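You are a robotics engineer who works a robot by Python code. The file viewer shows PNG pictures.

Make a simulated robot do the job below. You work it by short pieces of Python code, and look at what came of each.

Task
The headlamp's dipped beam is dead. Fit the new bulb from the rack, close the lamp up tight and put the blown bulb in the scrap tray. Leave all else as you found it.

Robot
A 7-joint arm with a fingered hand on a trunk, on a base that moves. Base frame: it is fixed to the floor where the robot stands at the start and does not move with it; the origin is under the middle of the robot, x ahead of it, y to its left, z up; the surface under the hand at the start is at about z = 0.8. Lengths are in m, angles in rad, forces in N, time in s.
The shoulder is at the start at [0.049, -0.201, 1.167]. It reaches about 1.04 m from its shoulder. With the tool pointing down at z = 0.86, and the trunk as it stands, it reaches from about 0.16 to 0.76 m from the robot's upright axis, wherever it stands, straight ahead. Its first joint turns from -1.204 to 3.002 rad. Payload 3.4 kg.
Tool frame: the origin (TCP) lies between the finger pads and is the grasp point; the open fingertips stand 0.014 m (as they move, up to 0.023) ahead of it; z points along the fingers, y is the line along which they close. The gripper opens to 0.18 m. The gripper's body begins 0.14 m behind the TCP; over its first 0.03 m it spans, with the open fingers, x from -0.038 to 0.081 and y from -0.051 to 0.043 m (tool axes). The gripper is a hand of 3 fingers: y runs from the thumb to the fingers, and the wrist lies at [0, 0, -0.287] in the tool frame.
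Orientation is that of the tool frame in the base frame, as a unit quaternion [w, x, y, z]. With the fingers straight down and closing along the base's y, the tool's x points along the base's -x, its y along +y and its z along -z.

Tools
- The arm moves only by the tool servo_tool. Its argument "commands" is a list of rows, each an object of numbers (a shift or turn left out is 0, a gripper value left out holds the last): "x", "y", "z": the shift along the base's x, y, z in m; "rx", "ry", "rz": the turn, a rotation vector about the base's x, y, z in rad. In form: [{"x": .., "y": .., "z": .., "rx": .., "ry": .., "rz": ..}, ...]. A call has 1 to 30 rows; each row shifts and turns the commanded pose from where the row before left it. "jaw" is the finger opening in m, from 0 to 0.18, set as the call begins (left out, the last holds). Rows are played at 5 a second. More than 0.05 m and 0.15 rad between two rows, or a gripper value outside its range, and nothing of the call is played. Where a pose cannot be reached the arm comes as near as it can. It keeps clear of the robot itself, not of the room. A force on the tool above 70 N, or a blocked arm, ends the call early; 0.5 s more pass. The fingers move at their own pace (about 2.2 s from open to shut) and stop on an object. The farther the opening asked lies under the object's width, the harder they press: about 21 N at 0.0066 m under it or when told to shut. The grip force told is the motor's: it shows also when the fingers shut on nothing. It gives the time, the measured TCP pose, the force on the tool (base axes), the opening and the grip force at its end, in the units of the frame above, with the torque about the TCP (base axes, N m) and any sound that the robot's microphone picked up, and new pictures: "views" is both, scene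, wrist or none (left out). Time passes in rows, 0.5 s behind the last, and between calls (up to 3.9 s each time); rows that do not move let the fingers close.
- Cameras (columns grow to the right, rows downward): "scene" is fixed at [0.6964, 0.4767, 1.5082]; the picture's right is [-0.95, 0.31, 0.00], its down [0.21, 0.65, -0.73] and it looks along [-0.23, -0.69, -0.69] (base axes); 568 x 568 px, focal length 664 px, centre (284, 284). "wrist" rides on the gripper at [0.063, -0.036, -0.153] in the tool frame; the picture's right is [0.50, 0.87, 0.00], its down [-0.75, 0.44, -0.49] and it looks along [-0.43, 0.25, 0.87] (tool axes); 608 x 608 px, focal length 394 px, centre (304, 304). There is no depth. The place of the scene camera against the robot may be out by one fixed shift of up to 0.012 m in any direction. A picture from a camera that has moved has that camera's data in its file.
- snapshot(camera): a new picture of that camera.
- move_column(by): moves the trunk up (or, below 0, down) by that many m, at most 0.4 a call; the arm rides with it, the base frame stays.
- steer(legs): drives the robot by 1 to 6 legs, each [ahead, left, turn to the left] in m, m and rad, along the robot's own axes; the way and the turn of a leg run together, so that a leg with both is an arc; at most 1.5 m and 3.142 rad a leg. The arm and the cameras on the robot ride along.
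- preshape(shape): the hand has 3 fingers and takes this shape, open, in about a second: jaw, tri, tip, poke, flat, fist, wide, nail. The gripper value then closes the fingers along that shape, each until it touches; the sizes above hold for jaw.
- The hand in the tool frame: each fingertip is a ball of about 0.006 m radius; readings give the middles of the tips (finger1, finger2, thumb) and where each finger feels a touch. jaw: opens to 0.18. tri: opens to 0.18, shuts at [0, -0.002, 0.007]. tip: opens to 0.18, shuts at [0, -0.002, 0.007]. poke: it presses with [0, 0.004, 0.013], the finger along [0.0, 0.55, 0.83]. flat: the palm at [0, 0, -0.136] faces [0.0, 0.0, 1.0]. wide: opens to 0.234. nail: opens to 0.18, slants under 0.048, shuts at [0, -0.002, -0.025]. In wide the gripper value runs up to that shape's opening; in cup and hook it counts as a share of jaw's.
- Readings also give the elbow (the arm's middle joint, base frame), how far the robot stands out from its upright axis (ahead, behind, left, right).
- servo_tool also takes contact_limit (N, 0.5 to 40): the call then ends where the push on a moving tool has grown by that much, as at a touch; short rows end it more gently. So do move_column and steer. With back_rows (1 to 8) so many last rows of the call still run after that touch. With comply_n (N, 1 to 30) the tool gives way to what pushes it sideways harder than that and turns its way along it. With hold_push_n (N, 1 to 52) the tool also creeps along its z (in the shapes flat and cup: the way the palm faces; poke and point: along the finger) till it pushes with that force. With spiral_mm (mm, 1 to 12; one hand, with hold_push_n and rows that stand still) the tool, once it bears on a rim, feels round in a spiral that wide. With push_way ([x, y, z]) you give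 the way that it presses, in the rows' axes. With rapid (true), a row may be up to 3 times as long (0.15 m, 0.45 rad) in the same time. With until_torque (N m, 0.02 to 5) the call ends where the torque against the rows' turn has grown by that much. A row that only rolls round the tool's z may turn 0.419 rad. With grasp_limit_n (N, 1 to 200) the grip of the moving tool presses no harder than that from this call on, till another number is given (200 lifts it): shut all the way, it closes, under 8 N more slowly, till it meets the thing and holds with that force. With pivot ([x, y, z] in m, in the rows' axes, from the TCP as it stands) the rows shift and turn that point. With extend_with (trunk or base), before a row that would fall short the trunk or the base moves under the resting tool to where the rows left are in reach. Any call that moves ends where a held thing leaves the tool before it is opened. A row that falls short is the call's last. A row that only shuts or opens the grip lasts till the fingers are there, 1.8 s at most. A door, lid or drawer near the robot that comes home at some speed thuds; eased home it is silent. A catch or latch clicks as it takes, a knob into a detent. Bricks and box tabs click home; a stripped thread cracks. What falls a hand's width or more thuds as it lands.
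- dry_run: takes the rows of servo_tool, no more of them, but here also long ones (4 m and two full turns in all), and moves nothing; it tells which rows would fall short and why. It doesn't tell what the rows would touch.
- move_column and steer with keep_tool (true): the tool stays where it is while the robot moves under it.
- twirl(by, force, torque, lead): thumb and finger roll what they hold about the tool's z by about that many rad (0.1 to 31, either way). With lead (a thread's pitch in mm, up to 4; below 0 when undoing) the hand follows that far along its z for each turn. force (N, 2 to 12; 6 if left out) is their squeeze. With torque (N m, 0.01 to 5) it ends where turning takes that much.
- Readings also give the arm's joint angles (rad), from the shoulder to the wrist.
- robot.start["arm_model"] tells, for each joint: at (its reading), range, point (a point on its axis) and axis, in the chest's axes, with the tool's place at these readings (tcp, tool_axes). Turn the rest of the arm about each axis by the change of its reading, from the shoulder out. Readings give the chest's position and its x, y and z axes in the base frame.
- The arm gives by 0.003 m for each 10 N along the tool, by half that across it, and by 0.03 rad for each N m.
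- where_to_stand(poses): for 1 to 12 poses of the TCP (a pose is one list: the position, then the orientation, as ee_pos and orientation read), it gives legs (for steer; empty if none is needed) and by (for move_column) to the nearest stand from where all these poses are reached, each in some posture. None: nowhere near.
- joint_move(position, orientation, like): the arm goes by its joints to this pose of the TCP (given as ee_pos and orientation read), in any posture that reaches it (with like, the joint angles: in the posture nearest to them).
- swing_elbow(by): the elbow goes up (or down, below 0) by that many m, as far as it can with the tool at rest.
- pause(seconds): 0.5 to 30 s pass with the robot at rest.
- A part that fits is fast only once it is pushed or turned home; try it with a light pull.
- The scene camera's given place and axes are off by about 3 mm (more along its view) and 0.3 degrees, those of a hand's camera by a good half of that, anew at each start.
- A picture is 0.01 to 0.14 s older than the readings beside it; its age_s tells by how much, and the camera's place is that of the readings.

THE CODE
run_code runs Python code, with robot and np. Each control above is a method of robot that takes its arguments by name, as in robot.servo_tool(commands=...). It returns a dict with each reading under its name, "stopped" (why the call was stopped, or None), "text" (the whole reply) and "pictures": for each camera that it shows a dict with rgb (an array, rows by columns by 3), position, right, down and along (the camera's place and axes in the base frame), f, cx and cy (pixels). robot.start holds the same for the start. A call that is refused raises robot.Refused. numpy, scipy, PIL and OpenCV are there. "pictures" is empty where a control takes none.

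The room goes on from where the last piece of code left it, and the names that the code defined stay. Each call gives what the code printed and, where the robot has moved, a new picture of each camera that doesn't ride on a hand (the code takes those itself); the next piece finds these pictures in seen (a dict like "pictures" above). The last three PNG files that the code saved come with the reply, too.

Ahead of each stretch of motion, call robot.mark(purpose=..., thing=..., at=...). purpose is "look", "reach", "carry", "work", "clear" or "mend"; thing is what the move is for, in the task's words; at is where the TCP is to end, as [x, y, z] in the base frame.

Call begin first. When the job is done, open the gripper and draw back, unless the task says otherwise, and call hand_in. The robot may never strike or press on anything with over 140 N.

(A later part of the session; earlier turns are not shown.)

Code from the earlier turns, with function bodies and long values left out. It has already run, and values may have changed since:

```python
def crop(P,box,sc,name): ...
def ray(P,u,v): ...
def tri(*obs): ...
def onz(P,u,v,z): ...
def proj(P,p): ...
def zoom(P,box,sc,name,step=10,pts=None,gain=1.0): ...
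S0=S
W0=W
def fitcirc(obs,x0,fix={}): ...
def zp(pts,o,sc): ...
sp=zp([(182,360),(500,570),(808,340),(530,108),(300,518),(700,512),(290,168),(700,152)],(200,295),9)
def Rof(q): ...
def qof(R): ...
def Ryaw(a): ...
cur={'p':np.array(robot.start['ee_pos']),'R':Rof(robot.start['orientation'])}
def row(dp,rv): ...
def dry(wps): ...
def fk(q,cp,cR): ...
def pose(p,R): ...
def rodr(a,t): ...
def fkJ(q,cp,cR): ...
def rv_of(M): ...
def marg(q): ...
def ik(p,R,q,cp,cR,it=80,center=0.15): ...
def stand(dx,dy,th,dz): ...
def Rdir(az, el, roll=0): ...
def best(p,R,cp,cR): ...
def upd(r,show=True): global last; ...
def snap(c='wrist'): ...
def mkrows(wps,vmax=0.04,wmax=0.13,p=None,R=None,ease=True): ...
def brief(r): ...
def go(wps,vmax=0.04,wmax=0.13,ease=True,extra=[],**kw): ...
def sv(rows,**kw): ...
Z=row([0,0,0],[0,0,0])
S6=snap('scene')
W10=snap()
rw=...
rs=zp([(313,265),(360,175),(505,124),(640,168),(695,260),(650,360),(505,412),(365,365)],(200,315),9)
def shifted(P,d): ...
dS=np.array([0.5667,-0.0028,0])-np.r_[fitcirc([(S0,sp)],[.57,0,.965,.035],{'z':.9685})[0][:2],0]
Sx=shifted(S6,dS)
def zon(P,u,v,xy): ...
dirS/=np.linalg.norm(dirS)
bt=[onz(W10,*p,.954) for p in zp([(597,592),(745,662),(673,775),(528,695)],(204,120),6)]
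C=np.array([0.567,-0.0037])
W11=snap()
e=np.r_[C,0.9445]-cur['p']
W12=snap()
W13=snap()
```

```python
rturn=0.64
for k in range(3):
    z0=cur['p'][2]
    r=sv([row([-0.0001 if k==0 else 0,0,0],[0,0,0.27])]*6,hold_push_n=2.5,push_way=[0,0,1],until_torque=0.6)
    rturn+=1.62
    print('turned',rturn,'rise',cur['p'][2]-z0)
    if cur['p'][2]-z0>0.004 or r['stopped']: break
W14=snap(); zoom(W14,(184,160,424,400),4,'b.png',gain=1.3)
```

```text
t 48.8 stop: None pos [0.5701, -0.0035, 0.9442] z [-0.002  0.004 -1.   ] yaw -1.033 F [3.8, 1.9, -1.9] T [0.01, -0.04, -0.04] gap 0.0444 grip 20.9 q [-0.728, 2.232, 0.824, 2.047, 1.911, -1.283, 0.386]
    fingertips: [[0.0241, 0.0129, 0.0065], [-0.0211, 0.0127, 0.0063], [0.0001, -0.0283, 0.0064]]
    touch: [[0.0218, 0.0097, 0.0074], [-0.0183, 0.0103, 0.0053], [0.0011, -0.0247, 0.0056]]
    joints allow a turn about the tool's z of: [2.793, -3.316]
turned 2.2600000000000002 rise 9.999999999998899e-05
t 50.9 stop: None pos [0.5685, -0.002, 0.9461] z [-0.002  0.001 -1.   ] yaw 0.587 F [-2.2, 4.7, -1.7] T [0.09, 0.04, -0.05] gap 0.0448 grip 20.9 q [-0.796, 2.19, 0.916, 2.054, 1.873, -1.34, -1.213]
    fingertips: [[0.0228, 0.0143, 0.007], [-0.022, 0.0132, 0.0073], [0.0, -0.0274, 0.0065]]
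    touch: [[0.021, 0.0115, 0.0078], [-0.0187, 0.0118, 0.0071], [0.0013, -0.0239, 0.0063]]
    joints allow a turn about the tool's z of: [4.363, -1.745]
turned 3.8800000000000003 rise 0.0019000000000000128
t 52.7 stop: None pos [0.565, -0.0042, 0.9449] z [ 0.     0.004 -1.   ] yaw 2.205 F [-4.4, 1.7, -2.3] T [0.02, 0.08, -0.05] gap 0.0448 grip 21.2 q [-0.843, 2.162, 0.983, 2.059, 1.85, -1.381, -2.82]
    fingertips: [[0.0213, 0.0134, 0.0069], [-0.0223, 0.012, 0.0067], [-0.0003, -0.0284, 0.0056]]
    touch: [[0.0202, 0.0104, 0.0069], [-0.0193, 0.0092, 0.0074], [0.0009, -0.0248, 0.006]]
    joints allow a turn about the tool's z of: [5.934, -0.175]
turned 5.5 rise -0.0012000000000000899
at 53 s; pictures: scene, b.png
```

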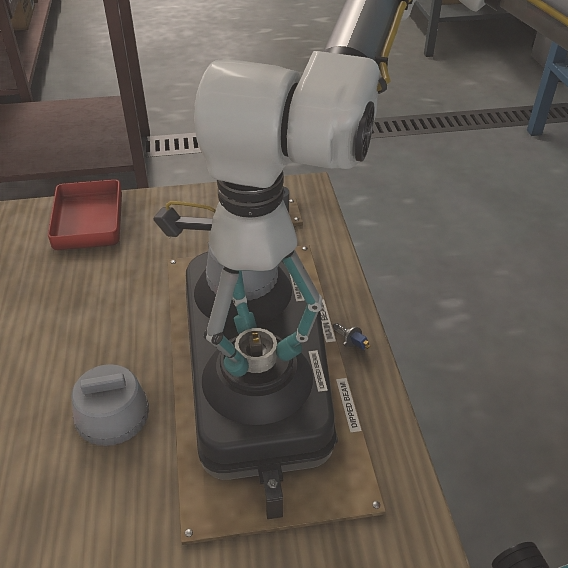

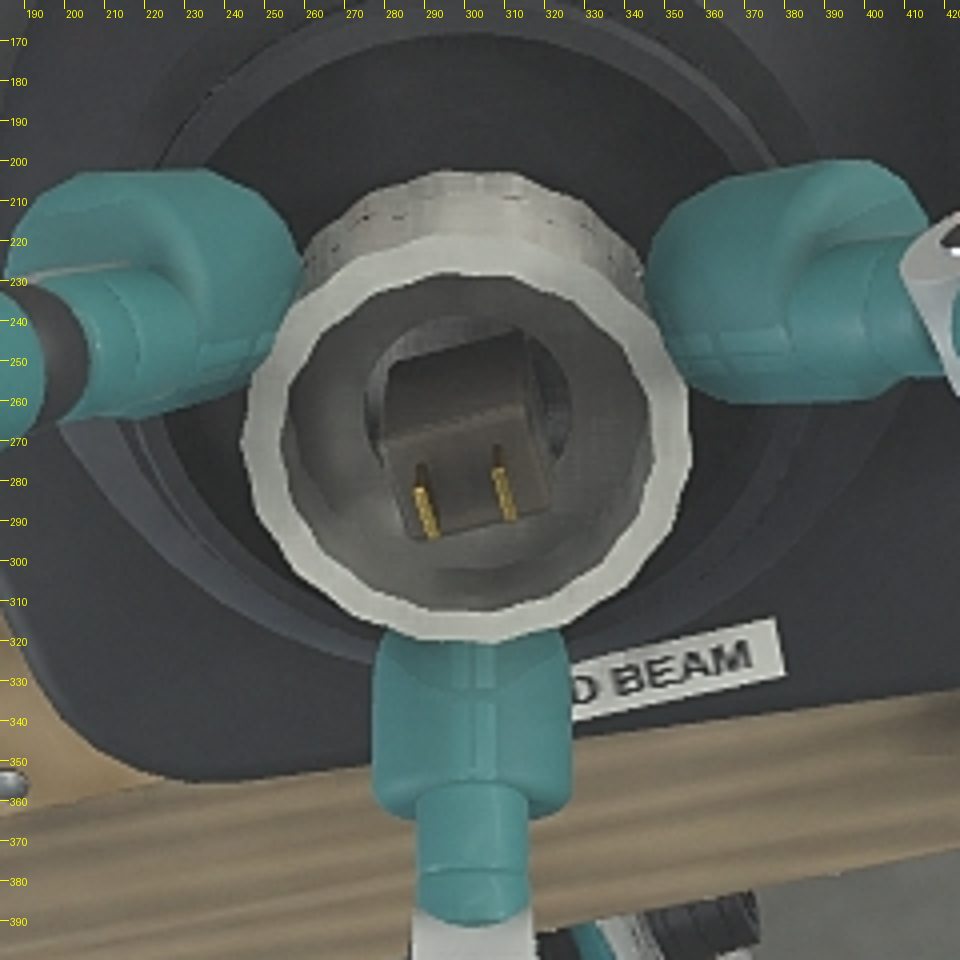

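```python
C=np.array([0.5672,-0.0036])
robot.mark(purpose='work',thing='retaining ring of the blown bulb',at=[*C,0.946])
e=np.r_[C,0.946]-cur['p']-np.array([0.0007,-0.0003,0.0007])
r=sv([Z]+[row(e/14,[0,0,-0.4])]*14,jaw=0.064)
e=np.r_[C,0.946]-cur['p'];print(e)
r=sv([row(e*0.5,[0,0,0]),Z,Z],jaw=0.03)
for k in range(4):
    z0=cur['p'][2]
    r=sv([row([0,0,0],[0,0,0.27])]*5,hold_push_n=2.5,push_way=[0,0,1],until_torque=0.6)
    rturn+=1.35
    print('turned',rturn,'rise',cur['p'][2]-z0)
    if cur['p'][2]-z0>0.003 or r['stopped']: break
W15=snap(); zoom(W15,(184,160,424,400),4,'b.png',gain=1.3)
```

```text
t 58.1 stop: None pos [0.5704, -0.0045, 0.9477] z [ 0.002 -0.    -1.   ] yaw 2.883 F [0.2, 0.2, 0.1] T [0.02, 0.03, 0.0] gap 0.0644 grip 0.1 q [-0.541, 2.407, 0.55, 2.032, 2.079, -1.084, 2.653]
    fingertips: [[0.0329, 0.0193, 0.0066], [-0.0333, 0.0181, 0.0077], [-0.0003, -0.0398, 0.007]]
    joints allow a turn about the tool's z of: [0.349, -5.76]
[-0.0032  0.0009 -0.0017]
t 59.4 stop: None pos [0.5692, -0.0038, 0.9455] z [ 0.     0.002 -1.   ] yaw 2.887 F [-0.2, 2.1, -0.5] T [-0.02, 0.03, 0.05] gap 0.0428 grip 20.8 q [-0.541, 2.407, 0.55, 2.037, 2.075, -1.082, 2.655]
    mean force: [0.07, 1.24, 0.13]
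    fingertips: [[0.0223, 0.0123, 0.0063], [-0.0228, 0.0144, 0.007], [0.0002, -0.0257, 0.0058]]
    touch: [[0.0188, 0.0117, 0.0063], [-0.021, 0.0121, 0.0073], [-0.0006, -0.0216, 0.006]]
    joints allow a turn about the tool's z of: [0.349, -5.76]
t 61.0 stop: None pos [0.5676, -0.0025, 0.9478] z [-0.008  0.005 -1.   ] yaw -2.048 F [-2.9, 4.1, -1.8] T [0.0, -0.02, -0.03] gap 0.0431 grip 20.9 q [-0.644, 2.295, 0.712, 2.039, 1.981, -1.215, 1.367]
    fingertips: [[0.0223, 0.0123, 0.0063], [-0.0228, 0.0144, 0.007], [0.0002, -0.0257, 0.0058]]
    touch: [[0.0189, 0.0111, 0.006], [-0.0215, 0.0125, 0.0063], [-0.0009, -0.0226, 0.0066]]
    joints allow a turn about the tool's z of: [1.745, -4.363]
turned 6.85 rise 0.0022999999999999687
t 62.5 stop: None pos [0.567, -0.0045, 0.9471] z [-0.01  -0.003 -1.   ] yaw -0.700 F [-5.4, 3.1, -1.5] T [0.04, 0.03, -0.02] gap 0.0431 grip 20.8 q [-0.721, 2.236, 0.826, 2.044, 1.923, -1.295, 0.049]
    fingertips: [[0.0223, 0.0123, 0.0063], [-0.0236, 0.014, 0.0066], [0.0002, -0.0257, 0.0058]]
    touch: [[0.019, 0.0109, 0.0063], [-0.02, 0.0119, 0.0069], [-0.0002, -0.0221, 0.0064]]
    joints allow a turn about the tool's z of: [3.142, -2.967]
turned 8.2 rise -0.0006999999999999229
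t 64.2 stop: None pos [0.5673, -0.0044, 0.9509] z [-0.005  0.003 -1.   ] yaw 0.654 F [-2.9, -1.2, 0.5] T [-0.03, 0.04, -0.01] gap 0.0433 grip 21.5 q [-0.778, 2.199, 0.911, 2.046, 1.892, -1.347, -1.286]
    fingertips: [[0.0212, 0.0136, 0.006], [-0.0228, 0.0136, 0.0069], [-0.0003, -0.0253, 0.0058]]
    touch: [[0.0196, 0.0125, 0.0062], [-0.0209, 0.0127, 0.0074], [0.0, -0.0222, 0.0069]]
    joints allow a turn about the tool's z of: [4.538, -1.745]
turned 9.549999999999999 rise 0.0037999999999999146
at 64 s; pictures: scene, b.png
```

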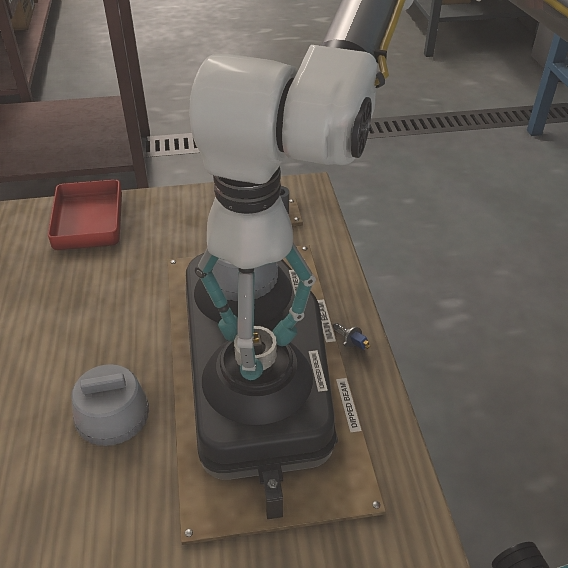

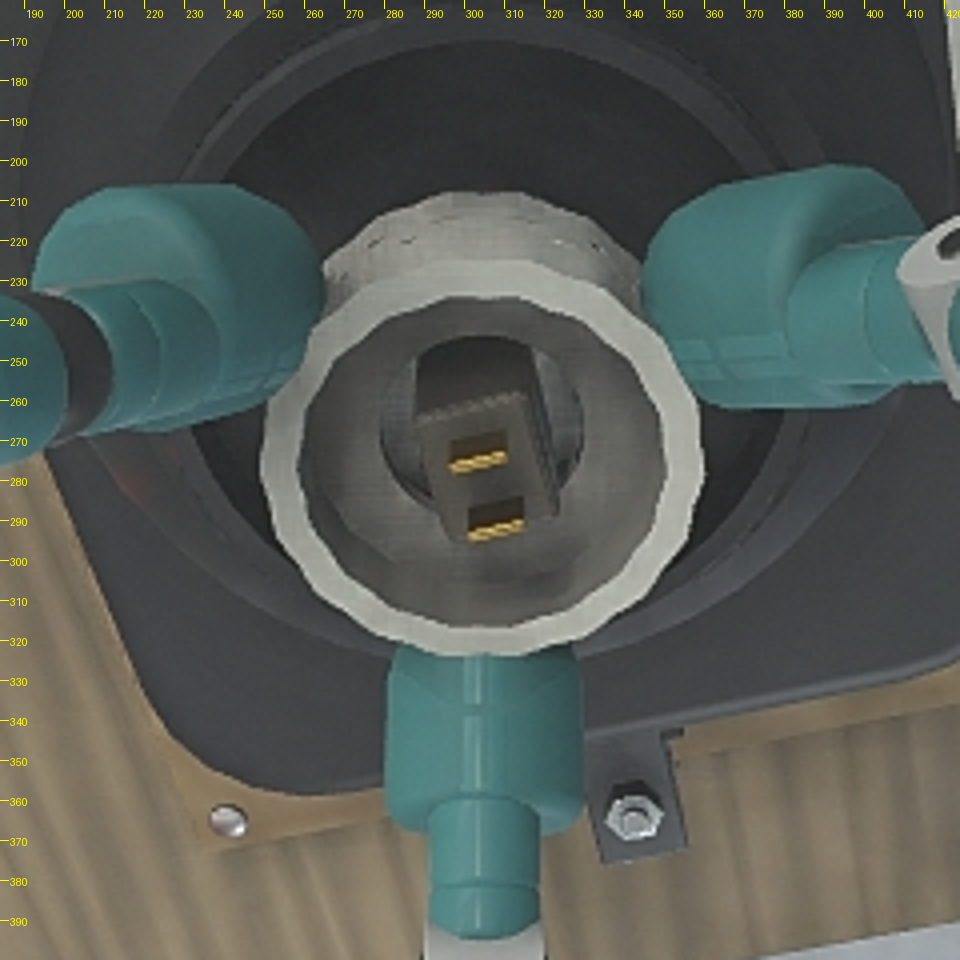

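```python
ringfree=dict(p=cur['p'].copy(),R=cur['R'])
RP=np.array([0.735,0.05])
robot.mark(purpose='carry',thing='retaining ring',at=[*RP,0.822])
r=sv([row([-0.0006,-0.0002,0.002],[0,0,0])]+[row([0,0,0.004],[0,0,0])]*7,contact_limit=4)
W16=snap(); zoom(W16,(184,160,424,400),4,'b.png',gain=1.3)
S7=snap('scene'); zoom(S7,(200,290,315,405),8,'a.png',gain=1.4)
```

```text
t 66.4 stop: None pos [0.5691, -0.004, 0.9807] z [ 0.003 -0.001 -1.   ] yaw 0.654 F [0.0, -0.8, -0.4] T [0.03, 0.02, 0.0] gap 0.0433 grip 21.2 q [-0.73, 2.206, 0.93, 2.026, 1.939, -1.393, -1.3]
    fingertips: [[0.0212, 0.0136, 0.006], [-0.0228, 0.0136, 0.0069], [-0.0003, -0.0253, 0.0058]]
    touch: [[0.0191, 0.0119, 0.0058], [-0.0215, 0.0117, 0.0075], [-0.0005, -0.0219, 0.0056]]
    joints allow a turn about the tool's z of: [4.538, -1.745]
at 66 s; pictures: scene, b.png, a.png
```

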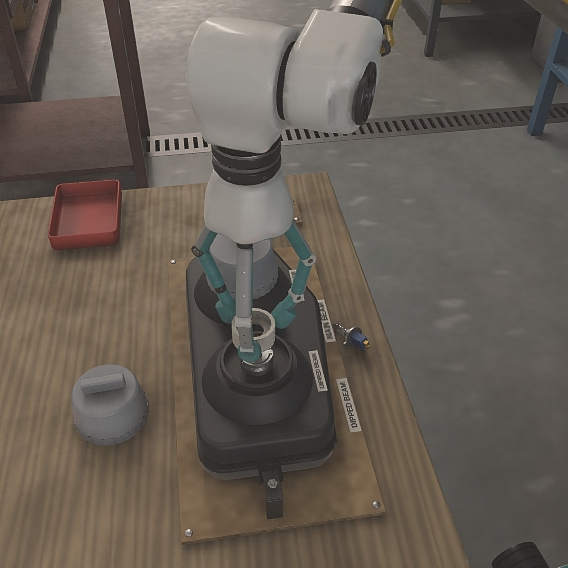

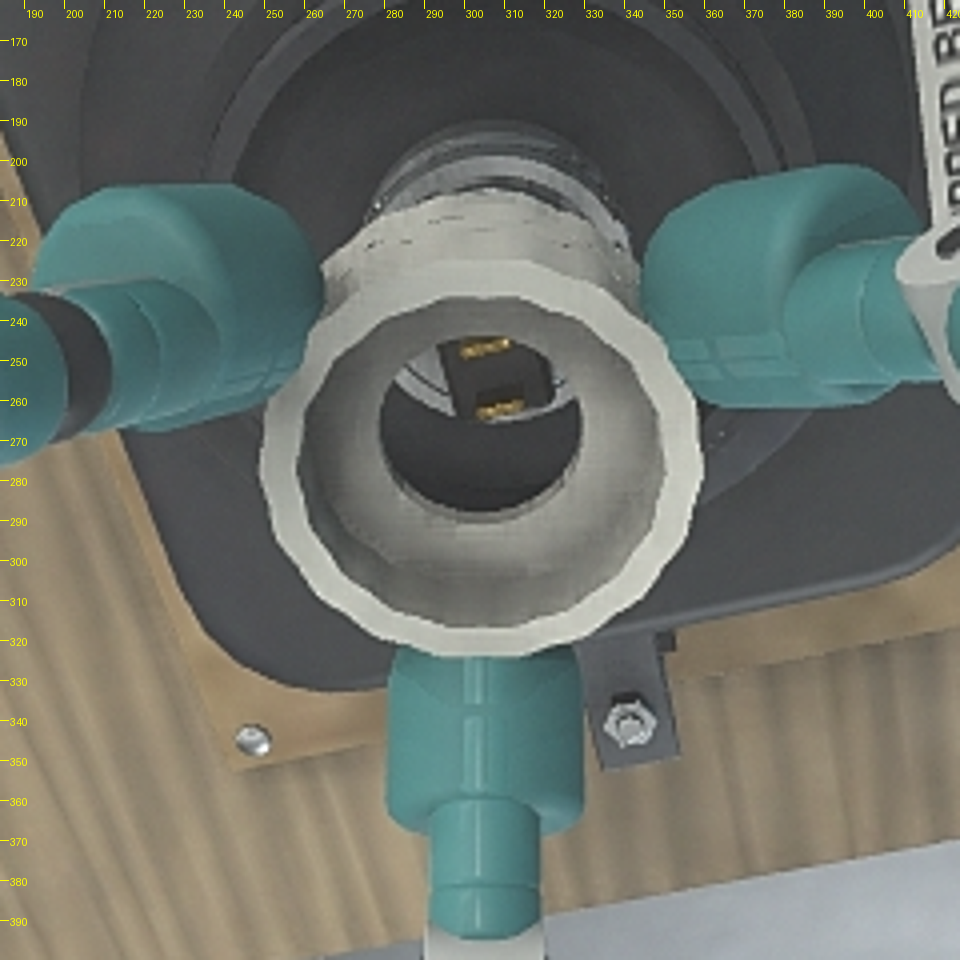

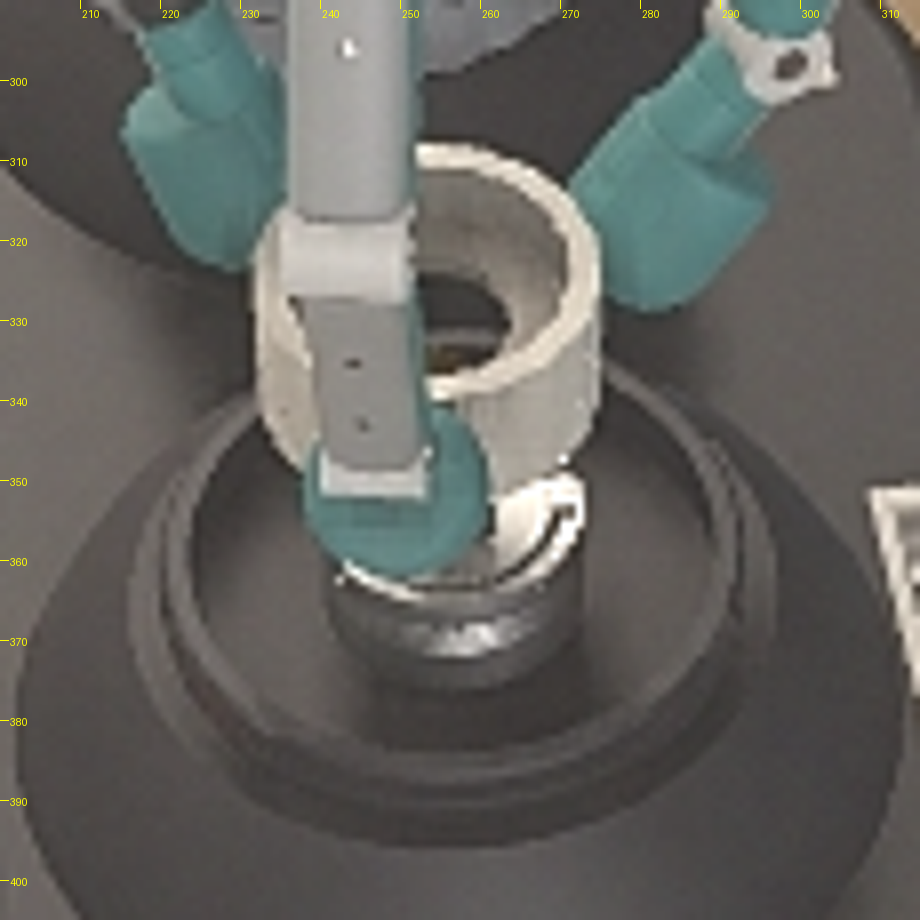

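```python
for pk,yw in (((0.745,0.05),0.65),((0.735,0.05),0.65),((0.725,0.03),0.65),((0.71,-0.19),0.65),((0.48,0.19),0.65),((0.53,-0.40),0.65)):
    print(pk,dry([((*cur['p'][:2],1.0),Ryaw(0.654)),((*pk,0.98),Ryaw(yw)),((*pk,0.818),Ryaw(yw))])['text'].split('\n')[0])
```

```text
(0.745, 0.05) would fall short: row 2, 3 (row 2: joint 1, 2 at its end (1 is at the shoulder); short by 0.005 m and 0.0 rad; another posture of the arm reaches the last pose; with extend_with the robot looks for a place from which the rows are in reach)
(0.735, 0.05) would fall short: row 3 (row 3: joint 1, 2 at its end (1 is at the shoulder); short by 0.091 m and 0.0 rad; another posture of the arm reaches the last pose; with extend_with the robot looks for a place from which the rows are in reach)
(0.725, 0.03) would fall short: row 3 (row 3: joint 1, 2 at its end (1 is at the shoulder); short by 0.032 m and 0.0 rad; another posture of the arm reaches the last pose; with extend_with the robot looks for a place from which the rows are in reach)
(0.71, -0.19) every row is in reach
(0.48, 0.19) every row is in reach
(0.53, -0.4) every row is in reach
at 66 s; pictures: scene
```

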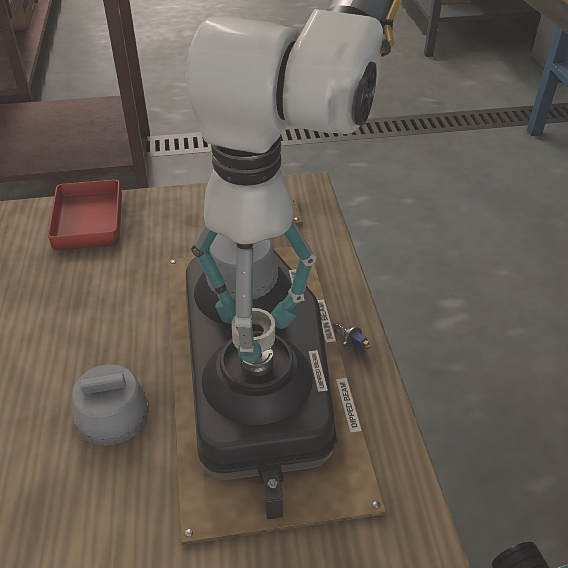

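```python
RP=np.array([0.71,-0.19])
robot.mark(purpose='carry',thing='retaining ring',at=[*RP,0.819])
r=go([((0.58,-0.01,1.0),Ryaw(0.65)),((0.66,-0.07,1.0),Ryaw(0.6)),((0.70,-0.17,0.94),Ryaw(0.5)),((*RP,0.89),Ryaw(0.5)),((*RP,0.833),Ryaw(0.5))],vmax=0.032)
S8=snap('scene'); zoom(S8,(225,322,289,386),16,'a.png',gain=1.3)
r=sv([row([0,0,-0.004],[0,0,0])]*6,contact_limit=3)
```

```text
t 70.0 stop: None pos [0.7113, -0.1898, 0.8332] z [ 0.  0. -1.] yaw 0.497 F [-0.6, -0.5, -0.4] T [0.0, -0.01, -0.03] gap 0.0433 grip 20.7 q [-1.162, 2.346, 0.846, 1.225, 1.962, -1.197, -1.791]
    fingertips: [[0.0212, 0.0136, 0.006], [-0.0236, 0.0152, 0.0074], [-0.0003, -0.0253, 0.0058]]
    touch: [[0.0187, 0.012, 0.0062], [-0.0198, 0.0136, 0.0067], [0.0003, -0.0222, 0.0062]]
    joints allow a turn about the tool's z of: [4.887, -1.047]
t 71.6 stop: stopped in row 5: the force on the tool changed by as much as was asked; the commanded pose now lies on the row's line, as far along as the tool got pos [0.7104, -0.1881, 0.8229] z [ 0.  0. -1.] yaw 0.497 F [-0.3, 0.6, 1.8] T [0.03, -0.02, -0.01] gap 0.0433 grip 21.2 q [-1.152, 2.367, 0.784, 1.225, 2.002, -1.152, -1.799]
    fingertips: [[0.0211, 0.0137, 0.0059], [-0.0242, 0.0137, 0.0077], [-0.0003, -0.0253, 0.0058]]
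    touch: [[0.0186, 0.0112, 0.0058], [-0.0213, 0.0123, 0.0067], [0.0002, -0.0222, 0.0059]]
    joints allow a turn about the tool's z of: [4.887, -1.047]
    stopped in row 5: the force on the tool changed by as much as was asked; the commanded pose now lies on the row's line, as far along as the tool got
at 72 s; pictures: scene, a.png
```

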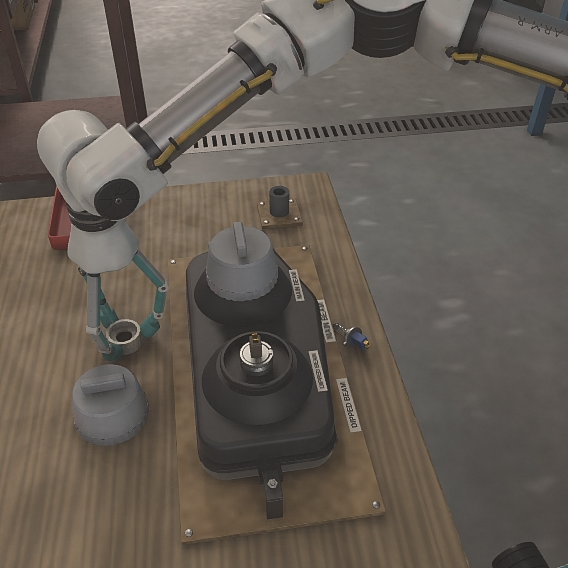

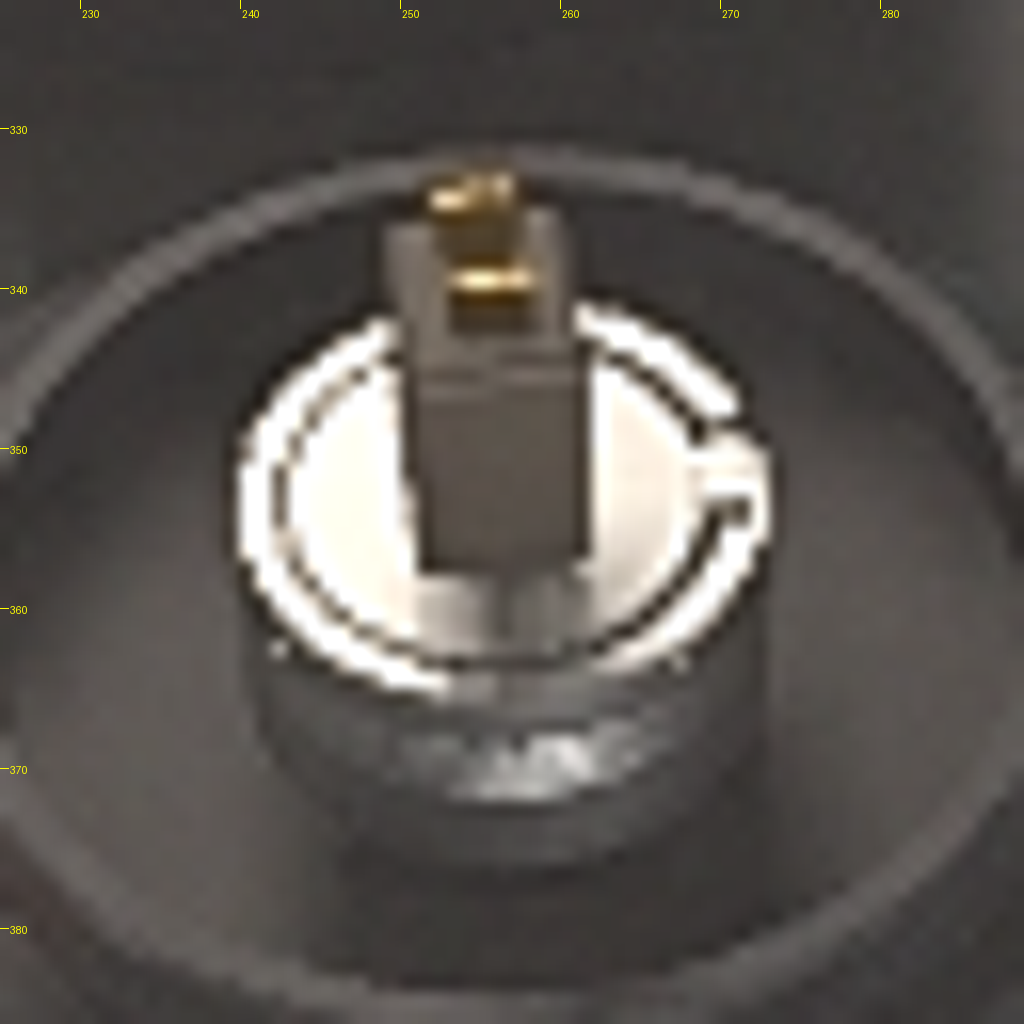

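```python
ringpark=dict(p=cur['p'].copy(),R=cur['R']);W17=snap()
robot.mark(purpose='clear',thing='retaining ring',at=[*RP,0.89])
r=sv([Z]+mkrows([((*cur['p'][:2],0.89),Ryaw(0.5))],vmax=0.03),jaw=0.066)
robot.mark(purpose='reach',thing='blown bulb',at=[*C,0.99])
YO=-0.157
r=go([((0.70,-0.17,0.95),Ryaw(0.45)),((0.65,-0.06,1.0),Ryaw(0.15)),((0.59,-0.012,1.003),Ryaw(-0.1)),((*C,0.99),Ryaw(YO))],vmax=0.035,jaw=0.04)
W18=snap(); zoom(W18,(244,175,364,295),10,'a.png',gain=1.3)
S9=snap('scene'); zoom(S9,(185,200,335,380),6,'b.png',gain=1.3)
```

```text
t 73.9 stop: None pos [0.7085, -0.1889, 0.8882] z [ 0.  0. -1.] yaw 0.497 F [0.3, -0.8, 0.7] T [0.02, -0.01, 0.0] gap 0.0661 grip 0.0 q [-1.052, 2.363, 0.782, 1.232, 2.03, -1.248, -1.806]
    fingertips: [[0.0339, 0.019, 0.0071], [-0.0343, 0.0197, 0.0073], [0.0004, -0.0405, 0.0069]]
    joints allow a turn about the tool's z of: [4.887, -1.222]
t 76.7 stop: None pos [0.5675, -0.0065, 0.9927] z [-0.004 -0.002 -1.   ] yaw -0.150 F [-0.2, -0.9, 0.8] T [0.01, -0.03, -0.03] gap 0.0404 grip 0.1 q [-0.517, 2.354, 0.654, 2.0, 2.105, -1.236, -0.6]
    fingertips: [[0.0239, 0.013, 0.0072], [-0.0221, 0.0125, 0.0071], [0.0, -0.0253, 0.0069]]
    joints allow a turn about the tool's z of: [3.665, -2.443]
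at 77 s; pictures: scene, a.png, b.png
```

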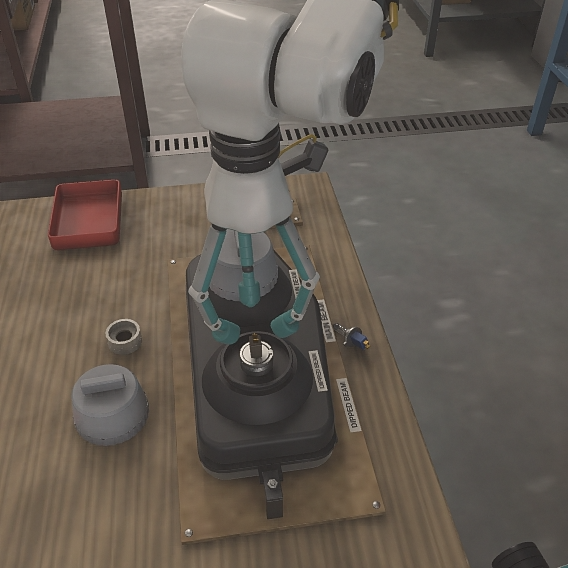

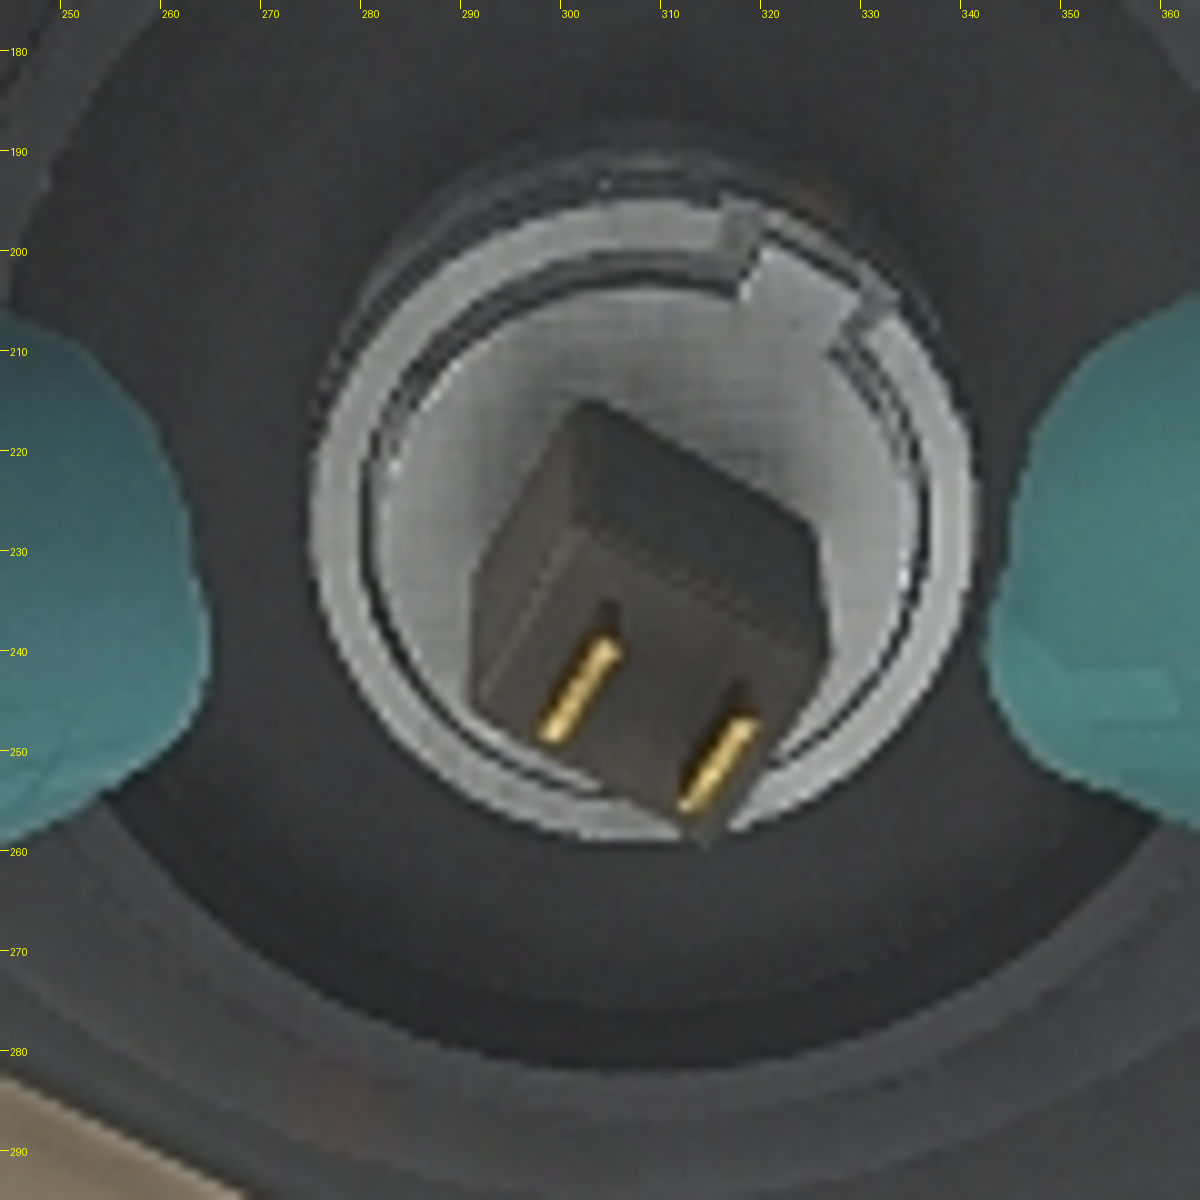

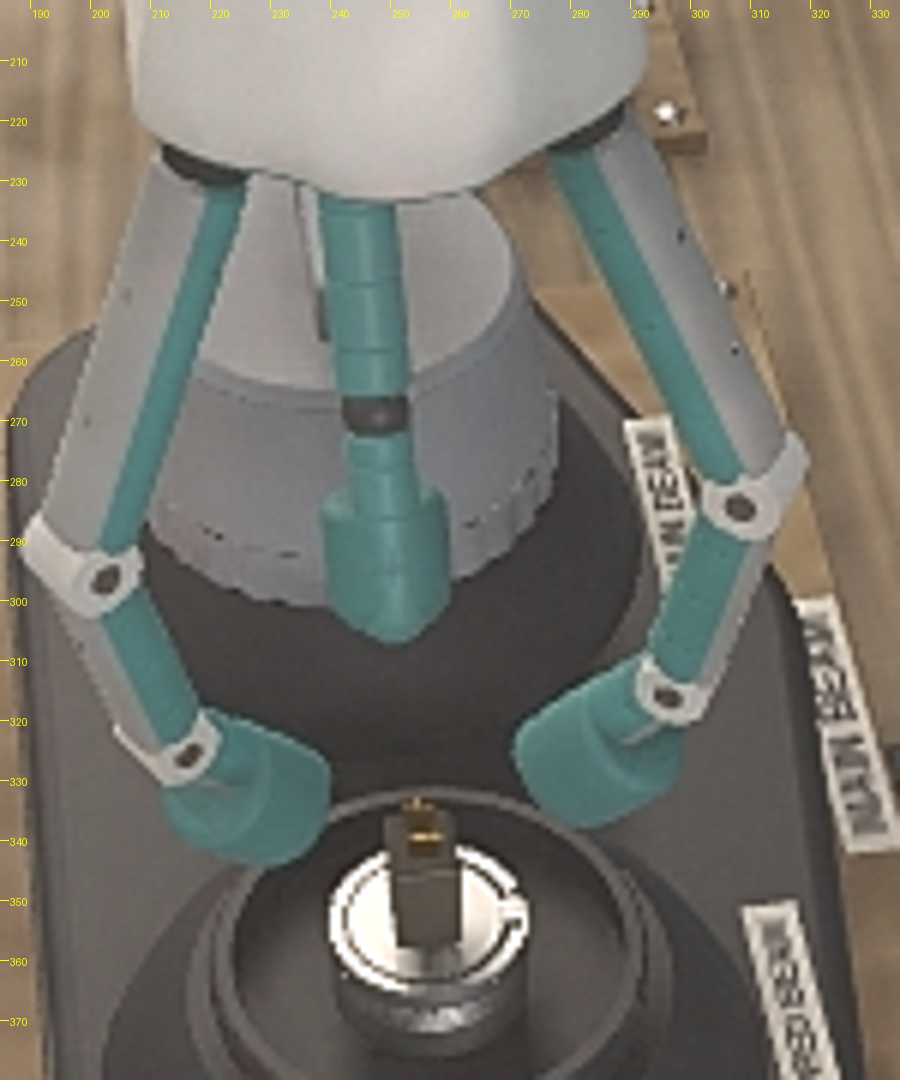

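```python
o=(244,175)
seat_w=zp([(310,520),(360,330),(480,235),(640,198),(940,385),(975,520),(930,690),(820,795),(640,840),(470,795),(360,690)],o,10)
seat_s=zp([(238,500),(290,378),(380,315),(590,305),(690,355),(772,500),(720,620),(600,685),(450,697),(300,630)],(225,322),16)
Sx8=shifted(S8,dS)
sol=fitcirc([(W18,seat_w),(Sx8,seat_s)],[.567,0,.935,.019]);print('seat',sol)
zs=sol[0][2]
for z in (.932,.934,.936): print(fitcirc([(W18,seat_w)],[.567,0,.935,.019],{'z':z}))
fl=zp([(378,520),(420,400),(520,318),(640,290),(870,400),(915,520),(900,610),(420,660)],o,10)
print('flange',fitcirc([(W18,fl)],[.567,0,.935,.019],{'z':zs}))
inn=zp([(360,520),(400,372),(510,285),(640,252),(885,380),(930,520),(880,690),(420,680),(560,790)],o,10)
print('recess',fitcirc([(W18,inn)],[.567,0,.935,.019],{'z':zs}))
cs=sol[0][:2]
for nm,pp in (('tab',[(740,300),(765,243),(860,293),(828,348)]),('notch',[(718,250),(725,200),(895,315),(862,345)])):
    for p in zp(pp,o,10):
        q=onz(W18,*p,zs)[:2]-cs;print(nm,np.hypot(*q).round(4),np.degrees(np.arctan2(q[1],q[0])).round(1))
for z in (zs+.018,zs+.02):
    bt=np.array([onz(W18,*p,z) for p in zp([(580,520),(830,660),(708,850),(472,705)],o,10)]);print(bt,bt.mean(0))
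print([onz(W18,*p,zs) for p in zp([(590,397),(815,527),(472,575)],o,10)])
# finger outline in its radial plane
Sx9=shifted(S9,dS);p0=cur['p'];Rm=cur['R'].as_matrix()
def inplane(P,u,v,rad,off=0):
    er=Rm@np.r_[rad,0];ez=Rm[:,2];n=np.cross(er,ez);o_,d=ray(P,u,v)
    if n@d>0:n=-n
    q=o_+d*((p0+n*off-o_)@n)/(d@n)-p0;return round(q@er,4),round(q@ez,4)
for nm,p,off in (('mid',(740,508),.008),('dist',(668,697),.007),('toe',(515,750),0),('low',(570,825),0),('low2',(620,820),0),('heel',(680,765),0),('in',(560,700),0)):
    print(nm,inplane(Sx9,*zp([p],(185,200),6)[0],[.866,.5],off))
```

```text
seat (array([ 0.5663, -0.0029,  0.9324,  0.0189]), np.float64(0.0006337640627348019))
(array([ 0.5664, -0.0028,  0.932 ,  0.0188]), np.float64(0.00047837989607145415))
(array([ 0.5658, -0.003 ,  0.934 ,  0.0186]), np.float64(0.00047391932078270915))
(array([ 0.5652, -0.0033,  0.936 ,  0.0185]), np.float64(0.000469458651011459))
flange (array([ 0.567 , -0.0022,  0.9324,  0.0149]), np.float64(0.00035371556249308607))
recess (array([ 0.5663, -0.0025,  0.9324,  0.016 ]), np.float64(0.000507293122975783))
tab 0.0142 179.0
tab 0.0176 179.0
tab 0.018 159.9
tab 0.0147 157.0
notch 0.0164 -173.3
notch 0.0191 -172.2
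notch 0.0186 152.9
notch 0.0161 152.6
[[ 0.5614 -0.0083  0.9504]
 [ 0.5637  0.0066  0.9504]
 [ 0.5759  0.0047  0.9504]
 [ 0.5728 -0.01    0.9504]] [ 0.5684 -0.0018  0.9504]
[[ 0.5608 -0.0086  0.9524]
 [ 0.563   0.0062  0.9524]
 [ 0.5752  0.0043  0.9524]
 [ 0.5721 -0.0102  0.9524]] [ 0.5678 -0.0021  0.9524]
[array([ 0.5601, -0.0083,  0.9324]), array([0.5625, 0.0062, 0.9324]), array([ 0.5721, -0.0108,  0.9324])]
mid (np.float64(0.0642), np.float64(-0.072))
dist (np.float64(0.0519), np.float64(-0.0223))
toe (np.float64(0.0205), np.float64(0.0097))
low (np.float64(0.0309), np.float64(0.0259))
low2 (np.float64(0.0406), np.float64(0.0208))
heel (np.float64(0.0519), np.float64(0.0019))
in (np.float64(0.0293), np.float64(-0.0065))
at 77 s; pictures: none, as the robot has not moved
```

```python
SEAT=np.array([0.5667,-0.003,0.9325])
tgt=np.array([0.5675,-0.001,0.9515])
robot.mark(purpose='reach',thing='blown bulb',at=list(tgt))
r=go([(tgt,Ryaw(YO))],vmax=0.014,jaw=0.03)
W19=snap(); zoom(W19,(234,200,374,340),8,'a.png',gain=1.3)
```

```text
t 78.0 stop: None pos [0.568, 0.0007, 0.95] z [ 0.002  0.002 -1.   ] yaw -0.160 F [0.2, 1.1, 0.6] T [0.0, 0.01, 0.03] gap 0.031 grip 0.0 q [-0.576, 2.356, 0.625, 2.042, 2.035, -1.141, -0.548]
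    fingertips: [[0.0192, 0.0109, 0.0071], [-0.0192, 0.0106, 0.0074], [0.0, -0.0208, 0.0069]]
    joints allow a turn about the tool's z of: [3.665, -2.443]
at 78 s; pictures: scene, a.png
```

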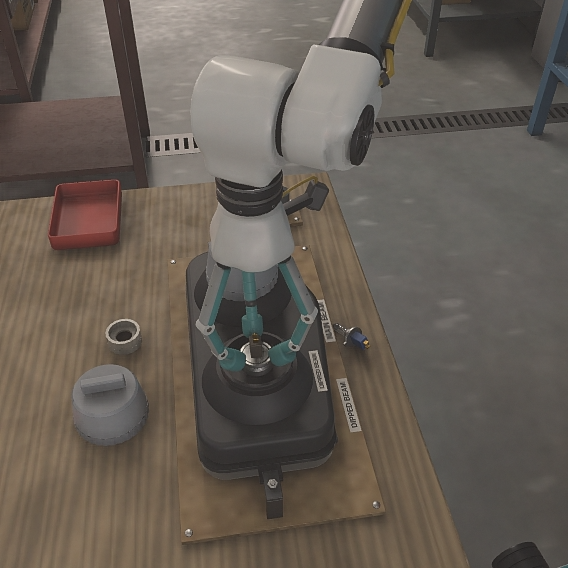

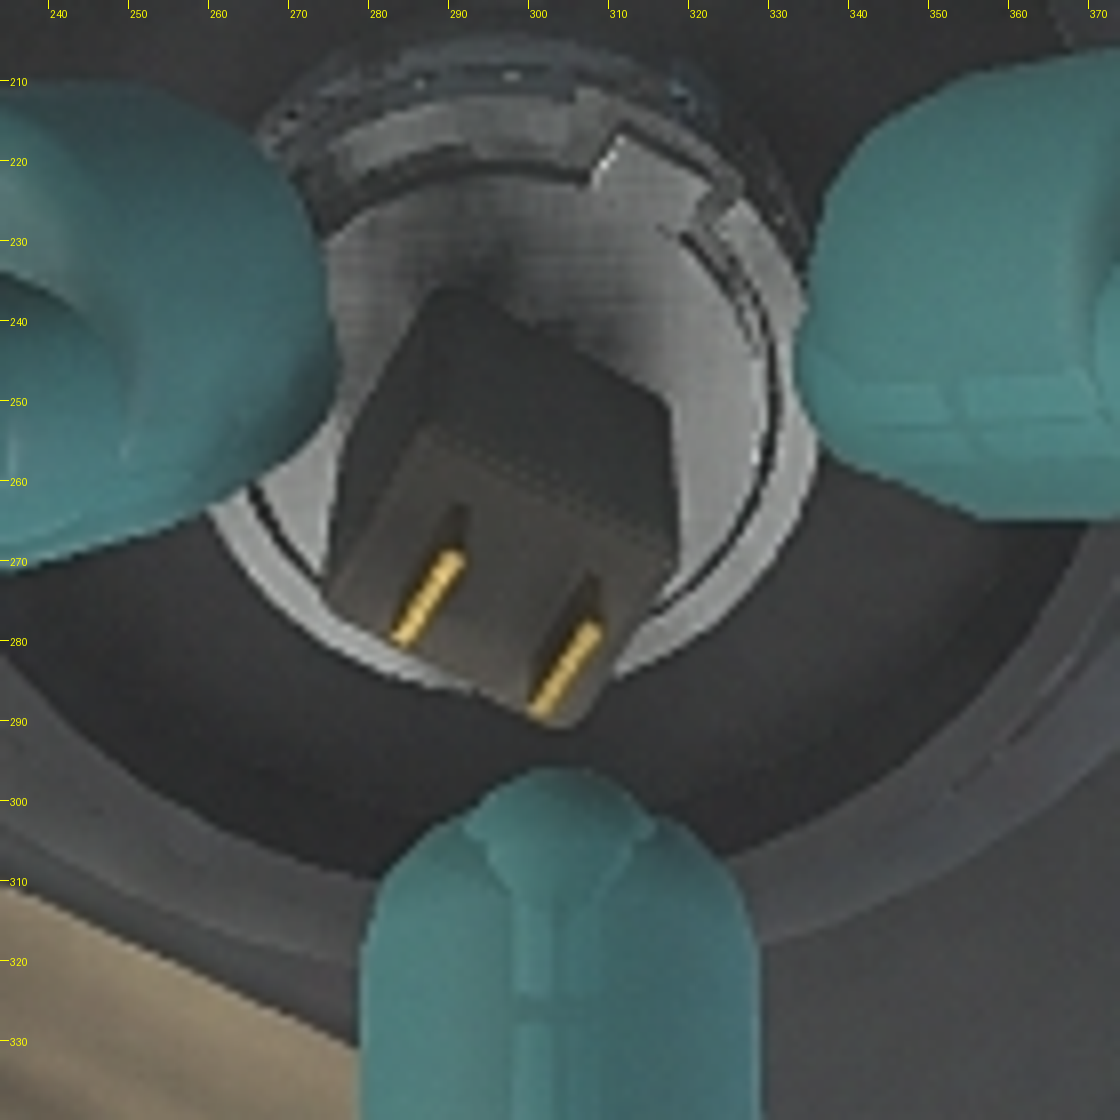

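```python
r=sv([row([0,-0.0008,0],[0,0,0]),Z,Z,Z],jaw=0.0,grasp_limit_n=10)
W20=snap(); zoom(W20,(234,200,374,340),8,'a.png',gain=1.3)
S10=snap('scene'); zoom(S10,(205,300,305,400),9,'b.png',gain=1.3)
```

```text
t 79.6 stop: None pos [0.568, 0.0006, 0.9499] z [ 0.004  0.004 -1.   ] yaw -0.160 F [-0.3, -0.2, -0.4] T [0.0, 0.01, 0.01] gap 0.0167 grip 10.2 q [-0.574, 2.356, 0.623, 2.042, 2.033, -1.141, -0.548]
    mean force: [0.19, 0.29, 0.28]
    fingertips: [[0.0118, 0.0066, 0.0069], [-0.0078, 0.005, 0.0067], [0.0002, -0.0152, 0.0054]]
    touch: [[0.0087, 0.0039, 0.0073], [-0.0033, 0.0028, 0.0071], [0.0006, -0.0102, 0.0059]]
    joints allow a turn about the tool's z of: [3.665, -2.443]
at 80 s; pictures: scene, a.png, b.png
```

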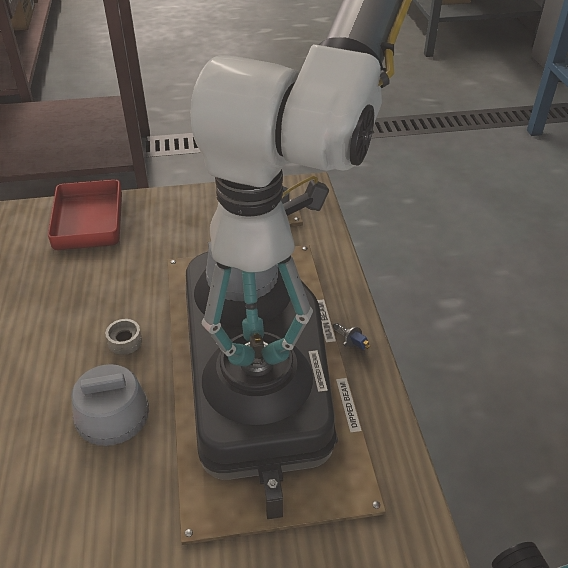

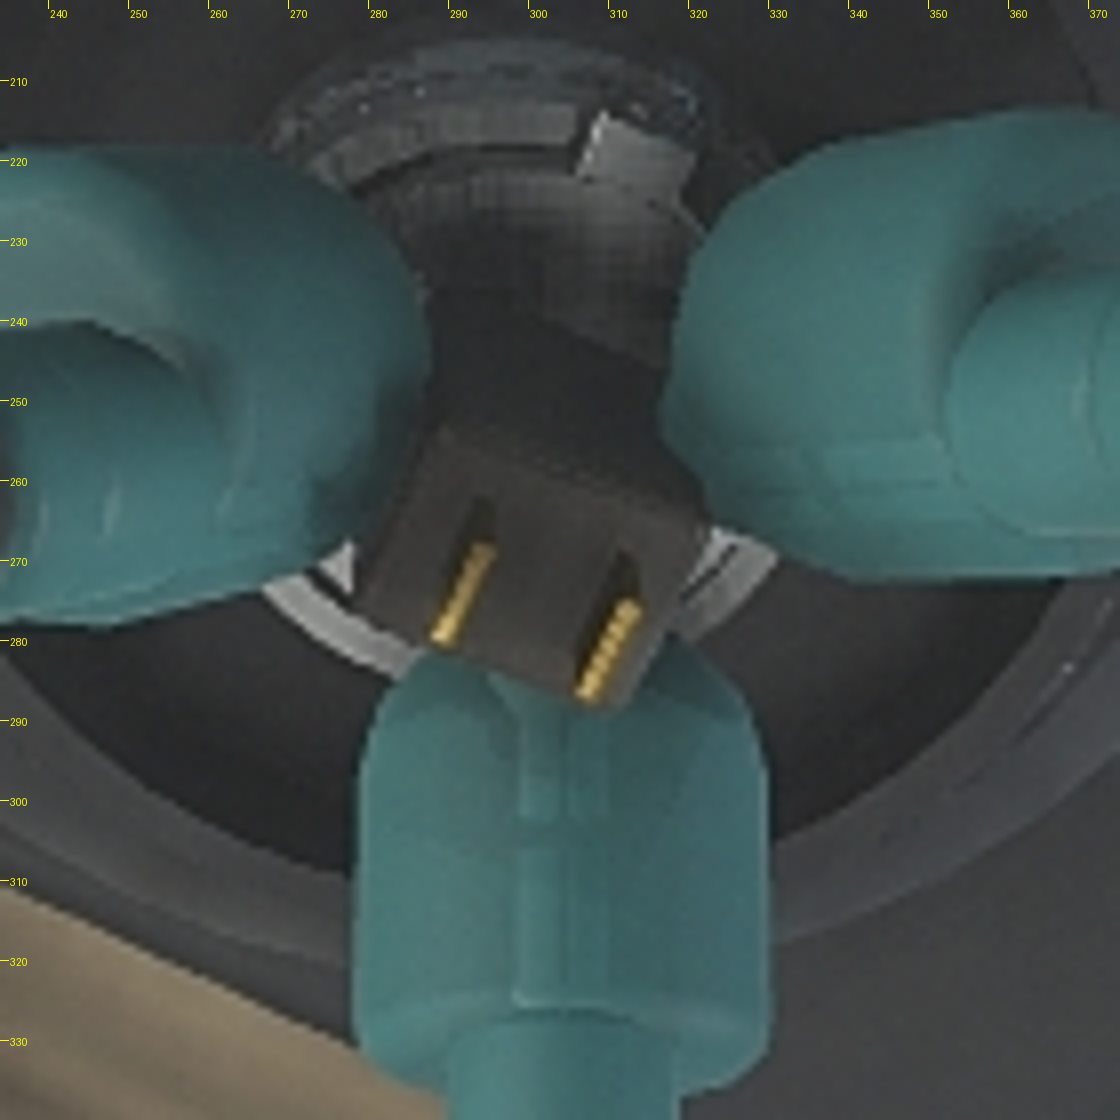

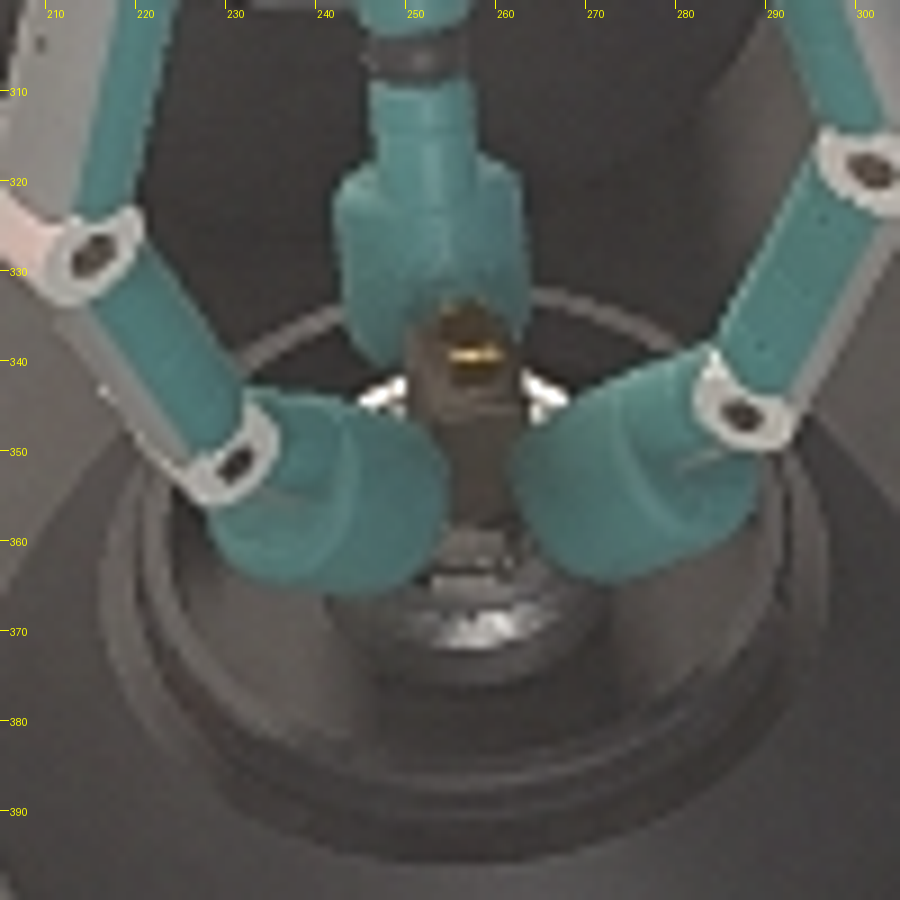

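```python
robot.mark(purpose='carry',thing='blown bulb',at=[0.72,-0.47,0.85])
r=sv([row([0,0,0.003],[0,0,0])]+[row([0,0,0.005],[0,0,0])]*9,contact_limit=5)
W21=snap(); zoom(W21,(224,170,384,330),7,'a.png',gain=1.3)
S11=snap('scene'); zoom(S11,(205,270,305,390),8,'b.png',gain=1.3)
Sx0=shifted(S0,dS)
print(tri((Sx0,119,237),(W0,114.5,291)),tri((Sx0,49,241),(W0,71,356)))
zoom(S0,(35,165,140,260),9,'c.png',gain=1.3)
```

```text
t 82.2 stop: None pos [0.5678, -0.0004, 0.9972] z [ 0.004  0.004 -1.   ] yaw -0.160 F [-0.4, -0.1, 0.1] T [-0.03, -0.04, 0.0] gap 0.0159 grip 10.1 q [-0.508, 2.356, 0.665, 2.005, 2.112, -1.236, -0.585]
    fingertips: [[0.0118, 0.0066, 0.0069], [-0.0078, 0.005, 0.0067], [0.0002, -0.0152, 0.0054]]
    touch: [[0.0096, 0.0031, 0.0069], [-0.0033, 0.0042, 0.0075], [0.0015, -0.0108, 0.007]]
    joints allow a turn about the tool's z of: [3.665, -2.443]
(array([ 0.683 , -0.4042,  0.8184]), [0.0024, 0.0024]) (array([ 0.793 , -0.4206,  0.8278]), [0.0005, 0.0005])
at 82 s; pictures: scene, a.png, b.png, c.png
```

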